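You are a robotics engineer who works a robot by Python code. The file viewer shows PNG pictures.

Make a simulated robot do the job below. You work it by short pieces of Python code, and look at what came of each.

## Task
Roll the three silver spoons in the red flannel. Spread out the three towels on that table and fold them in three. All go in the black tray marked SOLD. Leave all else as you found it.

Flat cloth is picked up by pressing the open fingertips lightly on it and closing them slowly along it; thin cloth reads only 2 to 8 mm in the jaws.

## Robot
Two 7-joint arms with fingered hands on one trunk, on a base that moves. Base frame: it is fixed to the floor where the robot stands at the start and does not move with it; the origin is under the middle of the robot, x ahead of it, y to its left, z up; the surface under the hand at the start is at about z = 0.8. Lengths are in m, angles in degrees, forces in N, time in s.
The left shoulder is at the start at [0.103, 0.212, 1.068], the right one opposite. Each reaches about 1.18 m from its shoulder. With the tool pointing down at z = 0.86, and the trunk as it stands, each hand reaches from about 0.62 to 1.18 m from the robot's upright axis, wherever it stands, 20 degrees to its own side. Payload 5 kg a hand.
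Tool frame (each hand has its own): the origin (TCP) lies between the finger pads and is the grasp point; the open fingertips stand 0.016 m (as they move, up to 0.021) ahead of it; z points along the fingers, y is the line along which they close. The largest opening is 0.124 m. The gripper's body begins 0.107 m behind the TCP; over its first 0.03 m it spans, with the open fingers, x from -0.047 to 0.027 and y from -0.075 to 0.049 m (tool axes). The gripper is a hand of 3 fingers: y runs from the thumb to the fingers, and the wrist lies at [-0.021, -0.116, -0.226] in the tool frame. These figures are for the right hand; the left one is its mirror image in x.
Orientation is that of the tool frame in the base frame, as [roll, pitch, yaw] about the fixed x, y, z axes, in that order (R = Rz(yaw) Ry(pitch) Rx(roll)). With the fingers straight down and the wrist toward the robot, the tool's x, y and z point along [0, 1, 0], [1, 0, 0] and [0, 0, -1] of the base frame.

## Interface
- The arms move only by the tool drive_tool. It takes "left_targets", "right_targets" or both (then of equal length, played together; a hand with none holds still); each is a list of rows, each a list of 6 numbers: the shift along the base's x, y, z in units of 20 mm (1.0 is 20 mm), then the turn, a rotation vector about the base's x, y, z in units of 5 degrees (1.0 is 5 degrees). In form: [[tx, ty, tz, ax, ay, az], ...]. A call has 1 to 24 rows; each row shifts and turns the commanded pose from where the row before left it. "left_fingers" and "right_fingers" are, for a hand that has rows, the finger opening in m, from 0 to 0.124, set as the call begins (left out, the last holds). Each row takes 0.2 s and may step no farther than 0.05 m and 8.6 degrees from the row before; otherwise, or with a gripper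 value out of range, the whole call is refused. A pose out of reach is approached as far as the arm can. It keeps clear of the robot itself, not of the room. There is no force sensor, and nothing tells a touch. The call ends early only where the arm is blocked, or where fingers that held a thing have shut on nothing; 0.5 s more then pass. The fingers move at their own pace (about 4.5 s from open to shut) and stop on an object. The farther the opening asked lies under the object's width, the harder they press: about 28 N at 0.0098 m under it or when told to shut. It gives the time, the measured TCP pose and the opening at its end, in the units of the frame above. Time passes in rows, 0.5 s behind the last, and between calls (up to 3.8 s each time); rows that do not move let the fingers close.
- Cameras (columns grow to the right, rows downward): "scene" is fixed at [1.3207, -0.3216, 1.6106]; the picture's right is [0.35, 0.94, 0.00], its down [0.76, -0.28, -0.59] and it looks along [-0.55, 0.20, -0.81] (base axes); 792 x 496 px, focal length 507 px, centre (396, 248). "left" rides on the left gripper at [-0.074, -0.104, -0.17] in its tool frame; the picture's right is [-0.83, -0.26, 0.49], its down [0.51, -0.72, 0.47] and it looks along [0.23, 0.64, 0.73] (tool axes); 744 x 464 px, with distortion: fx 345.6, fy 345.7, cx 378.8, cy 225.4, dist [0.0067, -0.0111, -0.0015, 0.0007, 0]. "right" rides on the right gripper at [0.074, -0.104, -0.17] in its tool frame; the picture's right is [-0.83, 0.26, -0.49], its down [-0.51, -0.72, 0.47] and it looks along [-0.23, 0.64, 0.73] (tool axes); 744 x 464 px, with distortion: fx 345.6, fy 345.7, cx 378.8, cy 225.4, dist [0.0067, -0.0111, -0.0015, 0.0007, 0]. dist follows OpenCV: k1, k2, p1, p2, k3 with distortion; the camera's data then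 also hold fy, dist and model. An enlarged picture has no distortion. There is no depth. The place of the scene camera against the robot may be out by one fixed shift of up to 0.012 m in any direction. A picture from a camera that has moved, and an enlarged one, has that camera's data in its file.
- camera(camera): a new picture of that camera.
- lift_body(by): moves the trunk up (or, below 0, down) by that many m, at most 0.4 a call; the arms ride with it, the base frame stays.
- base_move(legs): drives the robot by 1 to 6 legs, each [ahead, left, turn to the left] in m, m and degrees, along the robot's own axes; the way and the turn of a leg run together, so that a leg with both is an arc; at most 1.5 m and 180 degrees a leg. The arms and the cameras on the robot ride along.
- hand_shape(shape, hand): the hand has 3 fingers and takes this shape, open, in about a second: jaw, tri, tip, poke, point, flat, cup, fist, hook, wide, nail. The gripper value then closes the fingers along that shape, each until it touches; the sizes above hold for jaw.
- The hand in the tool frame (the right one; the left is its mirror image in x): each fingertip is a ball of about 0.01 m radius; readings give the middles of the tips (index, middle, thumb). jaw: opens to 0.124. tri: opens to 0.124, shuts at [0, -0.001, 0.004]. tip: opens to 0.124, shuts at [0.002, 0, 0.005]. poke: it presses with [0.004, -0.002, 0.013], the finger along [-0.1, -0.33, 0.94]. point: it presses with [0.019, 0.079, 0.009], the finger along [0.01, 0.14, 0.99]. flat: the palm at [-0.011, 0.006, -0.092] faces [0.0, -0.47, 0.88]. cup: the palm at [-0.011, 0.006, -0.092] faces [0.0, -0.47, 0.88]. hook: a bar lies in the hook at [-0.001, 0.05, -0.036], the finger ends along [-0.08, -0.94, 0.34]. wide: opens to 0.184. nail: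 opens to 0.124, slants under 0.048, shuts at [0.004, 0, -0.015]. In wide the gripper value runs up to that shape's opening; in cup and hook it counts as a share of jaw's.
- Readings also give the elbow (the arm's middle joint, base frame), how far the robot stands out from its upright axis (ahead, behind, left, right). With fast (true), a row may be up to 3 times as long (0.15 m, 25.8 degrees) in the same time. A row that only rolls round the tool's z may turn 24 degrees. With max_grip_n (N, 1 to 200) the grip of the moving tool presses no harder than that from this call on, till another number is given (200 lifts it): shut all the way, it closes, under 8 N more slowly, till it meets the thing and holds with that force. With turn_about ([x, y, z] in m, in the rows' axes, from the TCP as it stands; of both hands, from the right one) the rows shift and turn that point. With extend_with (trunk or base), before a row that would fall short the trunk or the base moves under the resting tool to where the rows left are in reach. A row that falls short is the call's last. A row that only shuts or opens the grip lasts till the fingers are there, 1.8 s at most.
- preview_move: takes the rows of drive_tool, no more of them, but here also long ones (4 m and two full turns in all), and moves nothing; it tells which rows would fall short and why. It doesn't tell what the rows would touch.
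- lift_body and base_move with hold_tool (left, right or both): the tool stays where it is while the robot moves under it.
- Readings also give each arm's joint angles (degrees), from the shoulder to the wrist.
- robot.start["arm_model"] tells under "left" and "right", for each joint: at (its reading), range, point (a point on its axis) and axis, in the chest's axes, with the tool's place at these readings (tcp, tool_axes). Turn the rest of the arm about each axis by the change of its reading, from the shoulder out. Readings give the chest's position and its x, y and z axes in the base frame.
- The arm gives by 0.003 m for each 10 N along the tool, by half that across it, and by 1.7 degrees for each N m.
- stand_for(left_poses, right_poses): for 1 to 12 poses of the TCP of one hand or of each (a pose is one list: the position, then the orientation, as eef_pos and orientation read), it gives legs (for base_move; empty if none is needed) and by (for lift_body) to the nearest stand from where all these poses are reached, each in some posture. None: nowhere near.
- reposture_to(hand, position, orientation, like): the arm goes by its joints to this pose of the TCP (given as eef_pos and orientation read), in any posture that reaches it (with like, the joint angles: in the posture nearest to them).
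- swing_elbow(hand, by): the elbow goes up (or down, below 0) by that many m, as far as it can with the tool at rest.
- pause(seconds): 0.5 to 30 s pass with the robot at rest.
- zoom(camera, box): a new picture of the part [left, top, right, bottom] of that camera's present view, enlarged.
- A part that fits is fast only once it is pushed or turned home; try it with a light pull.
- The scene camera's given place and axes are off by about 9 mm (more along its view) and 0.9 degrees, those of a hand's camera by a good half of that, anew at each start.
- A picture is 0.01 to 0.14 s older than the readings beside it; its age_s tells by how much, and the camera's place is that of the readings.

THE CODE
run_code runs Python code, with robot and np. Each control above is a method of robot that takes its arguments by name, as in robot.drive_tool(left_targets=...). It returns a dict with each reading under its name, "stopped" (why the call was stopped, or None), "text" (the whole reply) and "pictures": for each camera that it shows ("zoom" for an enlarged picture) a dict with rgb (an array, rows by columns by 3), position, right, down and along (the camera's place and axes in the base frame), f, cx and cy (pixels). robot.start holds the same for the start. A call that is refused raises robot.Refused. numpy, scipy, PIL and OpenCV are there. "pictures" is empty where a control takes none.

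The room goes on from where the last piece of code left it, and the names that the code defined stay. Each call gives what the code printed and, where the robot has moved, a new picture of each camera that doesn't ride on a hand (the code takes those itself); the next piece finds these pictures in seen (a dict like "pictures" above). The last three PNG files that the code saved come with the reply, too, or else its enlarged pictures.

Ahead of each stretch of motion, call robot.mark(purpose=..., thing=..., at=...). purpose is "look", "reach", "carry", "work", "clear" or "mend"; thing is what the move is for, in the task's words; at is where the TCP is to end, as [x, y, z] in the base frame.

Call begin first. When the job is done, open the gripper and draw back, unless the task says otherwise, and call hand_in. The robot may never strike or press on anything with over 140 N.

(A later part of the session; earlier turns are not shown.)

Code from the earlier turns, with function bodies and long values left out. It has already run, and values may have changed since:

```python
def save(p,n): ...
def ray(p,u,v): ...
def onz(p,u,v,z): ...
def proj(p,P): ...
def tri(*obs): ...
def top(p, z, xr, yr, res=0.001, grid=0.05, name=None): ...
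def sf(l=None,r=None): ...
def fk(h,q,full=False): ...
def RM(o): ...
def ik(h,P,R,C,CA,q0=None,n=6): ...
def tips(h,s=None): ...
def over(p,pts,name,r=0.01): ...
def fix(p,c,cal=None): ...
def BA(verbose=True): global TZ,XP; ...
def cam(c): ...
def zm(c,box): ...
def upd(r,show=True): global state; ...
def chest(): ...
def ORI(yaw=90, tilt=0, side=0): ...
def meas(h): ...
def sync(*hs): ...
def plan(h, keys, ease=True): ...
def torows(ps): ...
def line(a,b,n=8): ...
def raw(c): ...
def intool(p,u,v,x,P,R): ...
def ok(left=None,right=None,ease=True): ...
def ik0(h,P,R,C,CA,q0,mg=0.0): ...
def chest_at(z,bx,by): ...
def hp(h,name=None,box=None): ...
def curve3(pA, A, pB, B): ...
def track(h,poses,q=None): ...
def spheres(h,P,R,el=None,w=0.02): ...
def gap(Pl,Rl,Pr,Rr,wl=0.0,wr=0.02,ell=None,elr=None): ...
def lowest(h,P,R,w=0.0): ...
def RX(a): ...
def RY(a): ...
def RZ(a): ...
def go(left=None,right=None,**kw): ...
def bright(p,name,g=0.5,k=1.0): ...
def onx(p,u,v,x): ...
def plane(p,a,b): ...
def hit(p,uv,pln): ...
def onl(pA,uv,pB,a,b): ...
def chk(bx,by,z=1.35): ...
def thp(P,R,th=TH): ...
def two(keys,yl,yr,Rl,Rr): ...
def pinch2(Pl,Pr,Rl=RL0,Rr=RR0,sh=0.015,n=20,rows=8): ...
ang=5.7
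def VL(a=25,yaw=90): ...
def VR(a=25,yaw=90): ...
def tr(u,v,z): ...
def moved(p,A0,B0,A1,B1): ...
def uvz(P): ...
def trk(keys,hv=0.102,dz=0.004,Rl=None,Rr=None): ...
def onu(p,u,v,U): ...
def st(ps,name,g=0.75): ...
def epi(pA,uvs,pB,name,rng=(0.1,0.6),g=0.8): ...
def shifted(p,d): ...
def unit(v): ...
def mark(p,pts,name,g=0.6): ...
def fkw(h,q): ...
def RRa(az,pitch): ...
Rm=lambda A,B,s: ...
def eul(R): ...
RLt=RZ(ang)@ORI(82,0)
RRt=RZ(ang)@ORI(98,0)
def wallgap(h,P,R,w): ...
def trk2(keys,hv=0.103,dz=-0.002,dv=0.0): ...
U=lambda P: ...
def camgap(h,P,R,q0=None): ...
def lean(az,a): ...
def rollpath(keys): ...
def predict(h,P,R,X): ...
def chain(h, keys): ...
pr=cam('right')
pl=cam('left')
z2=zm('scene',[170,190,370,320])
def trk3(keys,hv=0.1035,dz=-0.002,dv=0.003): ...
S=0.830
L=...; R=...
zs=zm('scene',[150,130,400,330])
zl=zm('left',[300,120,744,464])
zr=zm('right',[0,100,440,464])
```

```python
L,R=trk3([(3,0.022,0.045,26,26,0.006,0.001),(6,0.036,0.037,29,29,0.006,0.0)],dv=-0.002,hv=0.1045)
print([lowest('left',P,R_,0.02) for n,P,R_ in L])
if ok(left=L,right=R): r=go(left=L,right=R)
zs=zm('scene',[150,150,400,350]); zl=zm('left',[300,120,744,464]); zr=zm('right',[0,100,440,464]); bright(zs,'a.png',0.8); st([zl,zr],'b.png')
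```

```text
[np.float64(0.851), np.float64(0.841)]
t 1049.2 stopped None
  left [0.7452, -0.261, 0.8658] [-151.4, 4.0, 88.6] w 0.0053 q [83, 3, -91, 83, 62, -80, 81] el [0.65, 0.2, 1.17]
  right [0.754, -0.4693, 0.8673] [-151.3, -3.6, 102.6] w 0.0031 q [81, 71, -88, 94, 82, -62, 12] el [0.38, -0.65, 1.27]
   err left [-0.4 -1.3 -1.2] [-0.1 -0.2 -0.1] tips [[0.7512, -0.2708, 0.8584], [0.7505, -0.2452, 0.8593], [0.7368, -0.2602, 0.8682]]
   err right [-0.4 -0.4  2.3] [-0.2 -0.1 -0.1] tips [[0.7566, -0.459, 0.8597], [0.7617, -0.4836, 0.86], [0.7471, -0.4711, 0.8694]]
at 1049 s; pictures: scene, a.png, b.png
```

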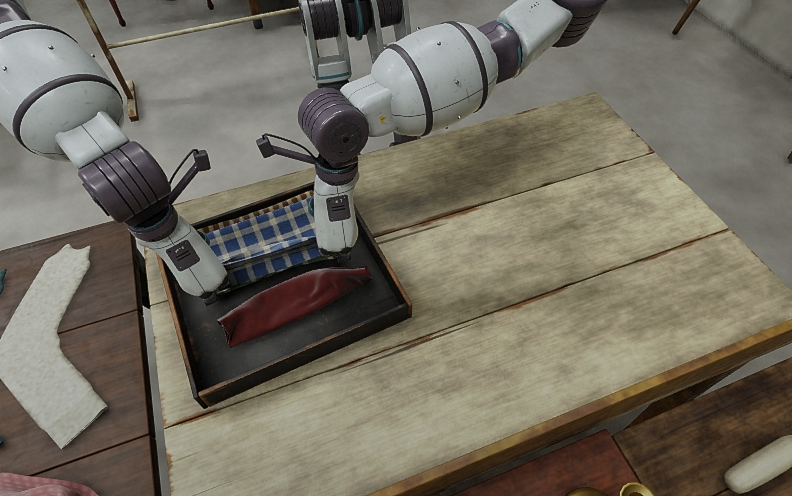

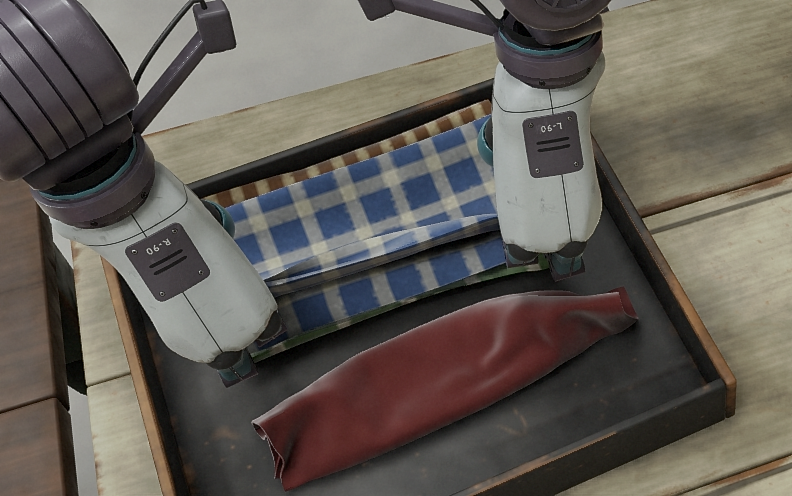

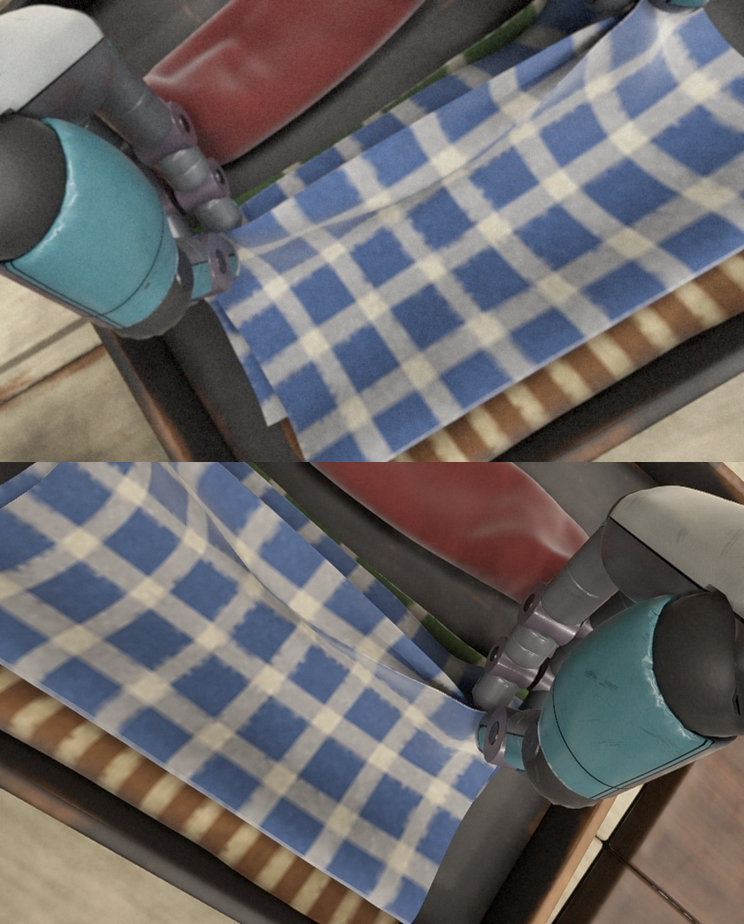

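```python
L1,R1=trk3([(3,0.039,0.039,29,29,0.005,0)],dv=-0.002,hv=0.105)
L2,R2=trk3([(7,0.062,0.05,28,28,0.004,0)],dv=-0.002,hv=0.113)
L3,R3=trk3([(10,0.076,0.08,22,22,0.002,0),(15,0.07,0.16,10,10,0,0)],dv=-0.002,hv=0.125)
L=L1+L2+L3; R=R1+R2+R3
print([lowest('left',P,R_,0.02) for n,P,R_ in L],[wallgap('left',P,R_,0.02) for n,P,R_ in L],[wallgap('right',P,R_,0.02) for n,P,R_ in R])
robot.mark(purpose='clear',thing='blue towel',at=L[-1][1].round(3).tolist())
if ok(left=L,right=R): r=go(left=L,right=R,lf=0.02,rf=0.02)
zs=zm('scene',[150,150,400,350]); zl=zm('left',[300,120,744,464]); zr=zm('right',[0,100,440,464]); bright(zs,'a.png',0.8); st([zl,zr],'b.png')
```

```text
[np.float64(0.843), np.float64(0.854), np.float64(0.886), np.float64(0.97)] [0.047, 0.0406, 0.0475, 0.1228] [0.043, 0.0363, 0.0434, 0.1197]
t 1053.4 stopped None
  left [0.7704, -0.238, 0.9898] [-170.1, 1.3, 88.0] w 0.0202 q [94, 6, -92, 97, 52, -87, 91] el [0.67, 0.23, 1.25]
  right [0.7946, -0.4855, 0.9906] [-170.0, -1.1, 103.6] w 0.0202 q [84, 80, -80, 103, 79, -54, 12] el [0.32, -0.67, 1.31]
   err left [-1.  -1.4 -0.2] [ 0.1 -0.   0.2] tips [[0.7878, -0.2479, 0.9821], [0.7903, -0.2243, 0.9805], [0.749, -0.2364, 0.9904]]
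   err right [-1.7 -0.2  2.6] [-0.3  0.   0. ] tips [[0.8109, -0.4726, 0.9815], [0.8162, -0.4964, 0.982], [0.7737, -0.4914, 0.9913]]
at 1053 s; pictures: scene, a.png, b.png
```

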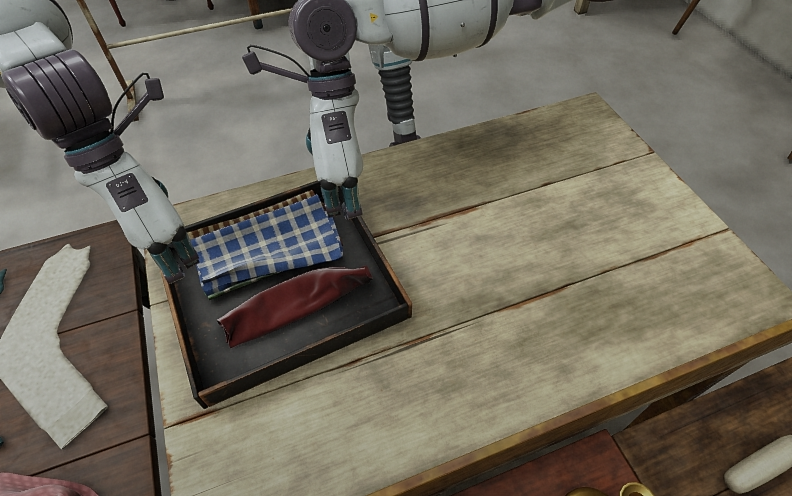

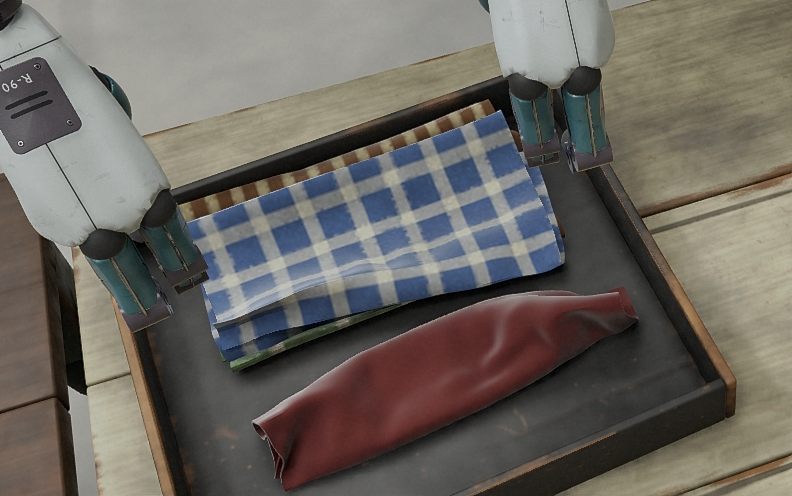

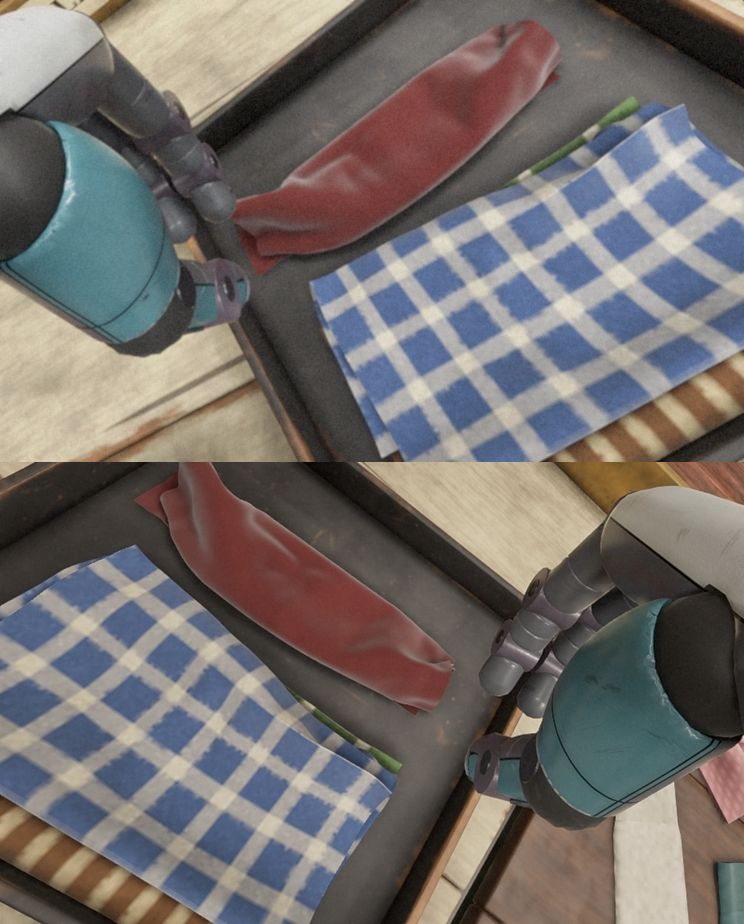

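```python
z2=zm('scene',[190,250,290,315]); z3=zm('scene',[205,295,275,355]); z4=zm('scene',[325,250,385,295]); bright(z2,'a.png',0.7); st([z3,z4],'b.png')
for nm,o in dict(NL=((zs,500,110),(zr,0,158)),FL=((zs,562,262),(zl,311,281),(zr,136,83)),FR=((zs,213,328),(zl,684,104),(zr,398,317))).items():
    X_,e=tri(*o); print(nm,U(X_),e)
ps=cam('scene'); zt=zm('scene',[140,160,420,410])
for uv in [(500,110),(187,222)]: print(U(onz(zs,*uv,0.848)))
```

```text
NL [-0.015  0.102  0.905] [0.0156, 0.0156]
FL [0.069 0.119 0.83 ] [0.0014, 0.002, 0.0018]
FR [ 0.032 -0.125  0.854] [0.0012, 0.0053, 0.0055]
[-0.079  0.127  0.848]
[-0.075 -0.123  0.848]
at 1053 s; pictures: a.png, b.png
```

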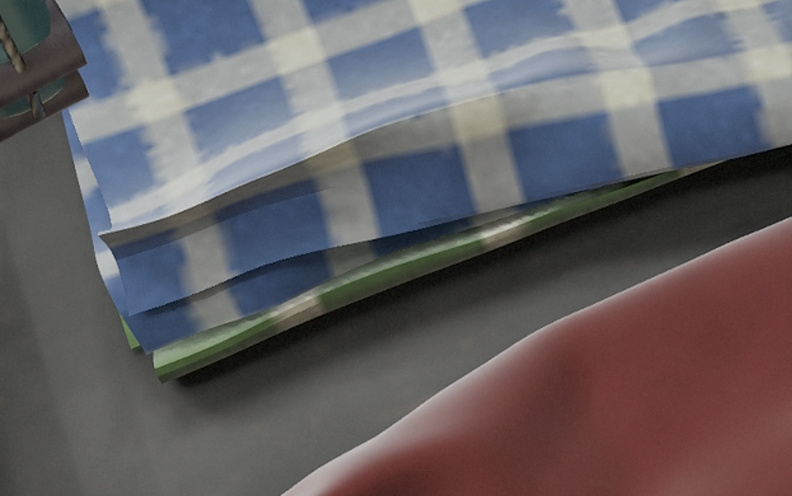

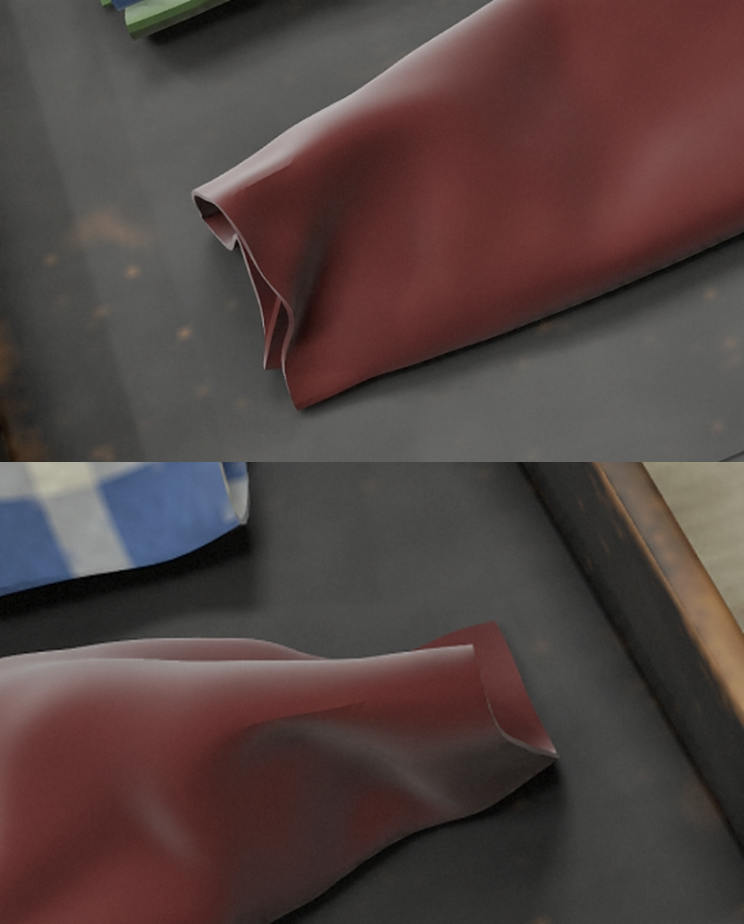

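```python
L=[(6,(0.745,-0.12,1.05),ORI(87,0)),(14,(0.70,0.18,1.06),RY(-8)@ORI(86,0))]
R=[(6,(0.76,-0.45,1.05),ORI(101,0)),(14,(0.68,-0.30,1.09),RY(-12)@ORI(96,0))]
pl_,pr_=plan('left',L),plan('right',R); print(min(float(gap(a[0],a[1],b[0],b[1],0.1,0.1)) for a,b in zip(pl_,pr_)))
robot.mark(purpose='clear',thing='towels in the tray',at=[0.70,0.18,1.06])
if ok(left=L,right=R): r=go(left=L,right=R,lf=0.09,rf=0.09)
```

```text
0.082
PREVIEW right hand would fall short: row 14 (row 14: joint 4 at its end (1 is at the shoulder); short by 0.006 m and 0.0 degrees; the last pose is in reach with the trunk moved by -0.3 m; with extend_with the robot looks for a place from which the rows are in reach)
left fingertips at the last pose, as now bent (base frame): [[0.718, 0.169, 1.057], [0.721, 0.193, 1.057], [0.679, 0.181, 1.054]]
right fingertips at the last pose, as now bent (base frame): [[0.698, -0.289, 1.092], [0.701, -0.314, 1.092], [0.659, -0.302, 1.084]]
at 1053 s; pictures: scene
```

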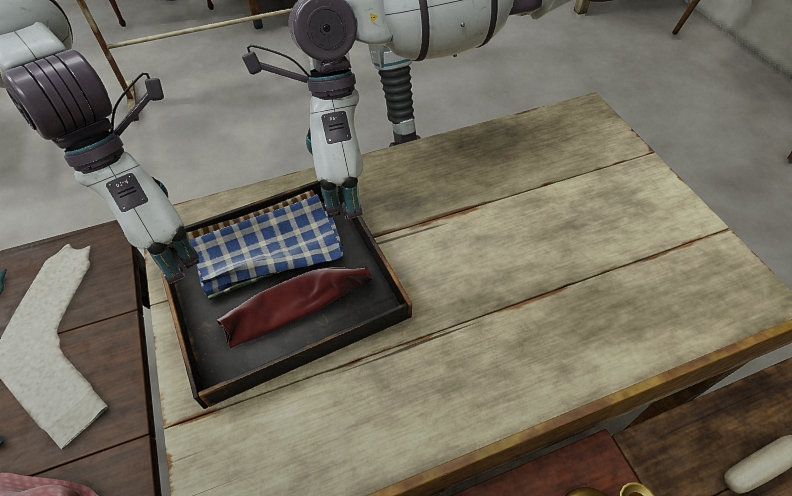

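```python
ps=cam('scene'); zt=zm('scene',[130,160,430,415]); pr=cam('right'); pl=cam('left')
bright(zt,'a.png',0.8); top(zt,0.84,(0.57,0.97),(-0.58,-0.14),0.0006,name='b.png'); st([pl,pr],'c.png')
```

```text
at 1053 s; pictures: a.png, b.png, c.png
```

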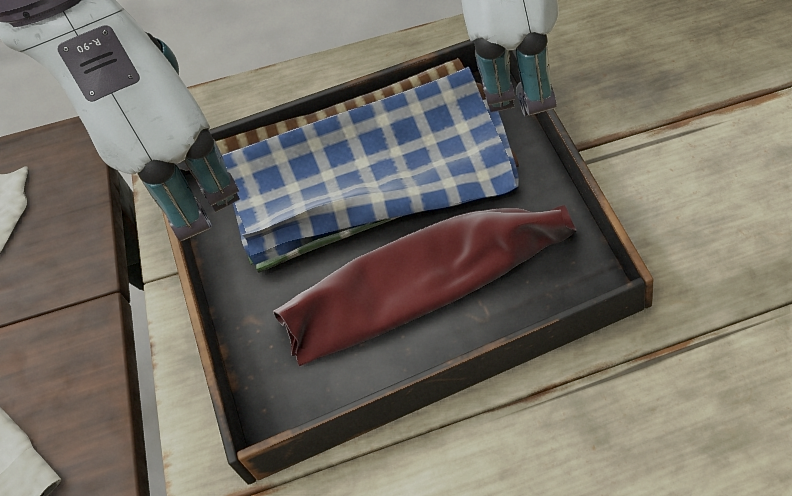

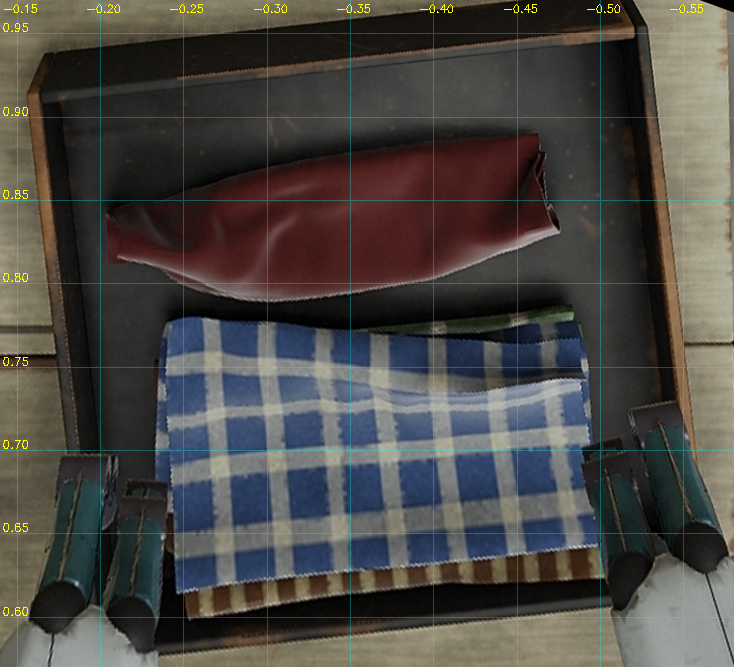

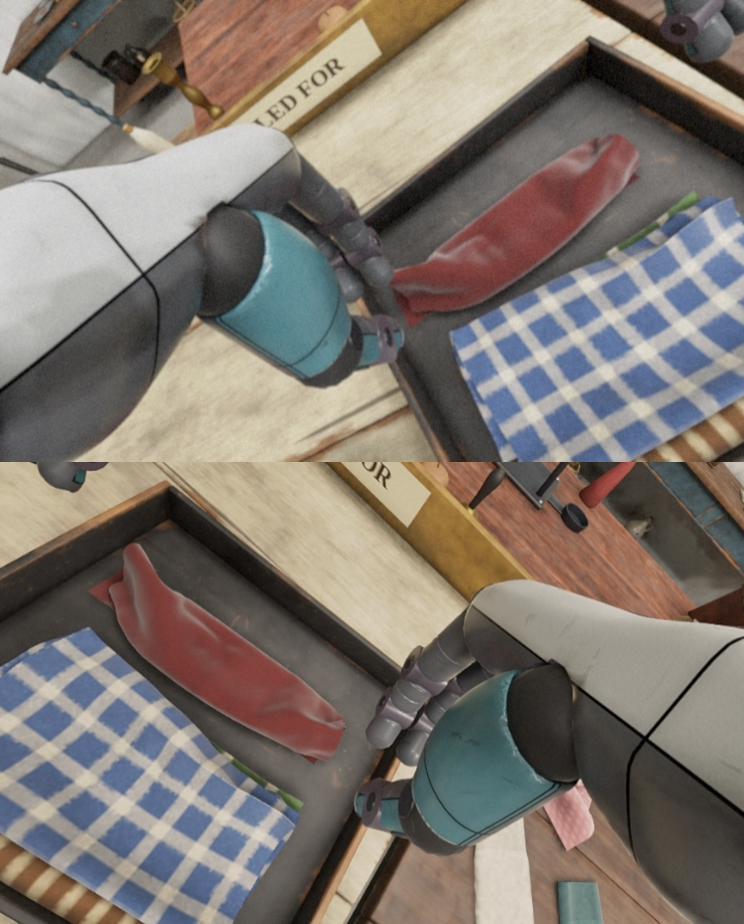

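```python
L=[(6,(0.75,-0.12,1.05),ORI(87,0)),(14,(0.73,0.18,1.08),RY(-6)@ORI(86,0))]
R=[(6,(0.77,-0.46,1.05),ORI(101,0)),(14,(0.72,-0.40,1.13),RY(-8)@ORI(98,0))]
robot.mark(purpose='clear',thing='towels in the tray',at=[0.73,0.18,1.08])
if ok(left=L,right=R): r=go(left=L,right=R,lf=0.09,rf=0.09)
zt=zm('scene',[130,160,430,415]); bright(zt,'a.png',0.8)
```

```text
t 1056.7 stopped None
  left [0.7292, 0.179, 1.0792] [173.7, -0.6, 86.1] w 0.092 q [101, 63, -95, 139, 40, -75, 79] el [0.45, 0.63, 1.33]
  right [0.7186, -0.4004, 1.1332] [171.9, 1.2, 98.0] w 0.0906 q [88, 93, -74, 132, 61, -52, 41] el [0.21, -0.69, 1.35]
   err left [-0.8 -1.  -0.8] [ 0.2 -0.3  0.1] tips [[0.783, 0.1668, 1.0791], [0.7851, 0.1913, 1.0806], [0.675, 0.1825, 1.0685]]
   err right [-1.4 -0.4  3.2] [-0.1 -0.2  0.1] tips [[0.771, -0.3836, 1.1355], [0.7747, -0.4085, 1.1363], [0.6648, -0.4086, 1.1212]]
at 1057 s; pictures: scene, a.png
```

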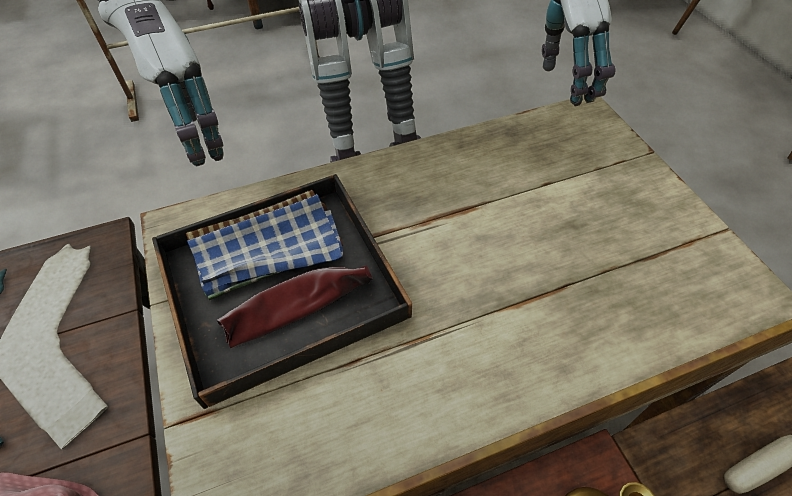

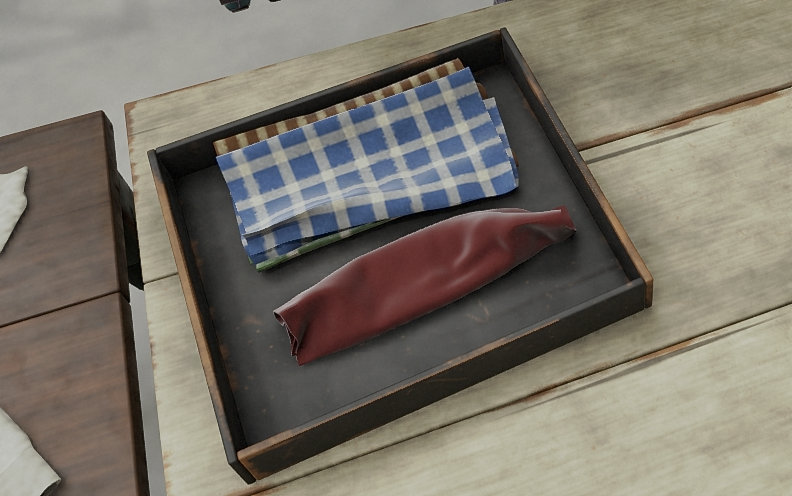

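Request:
hand_in()

```text
Handed in.
```

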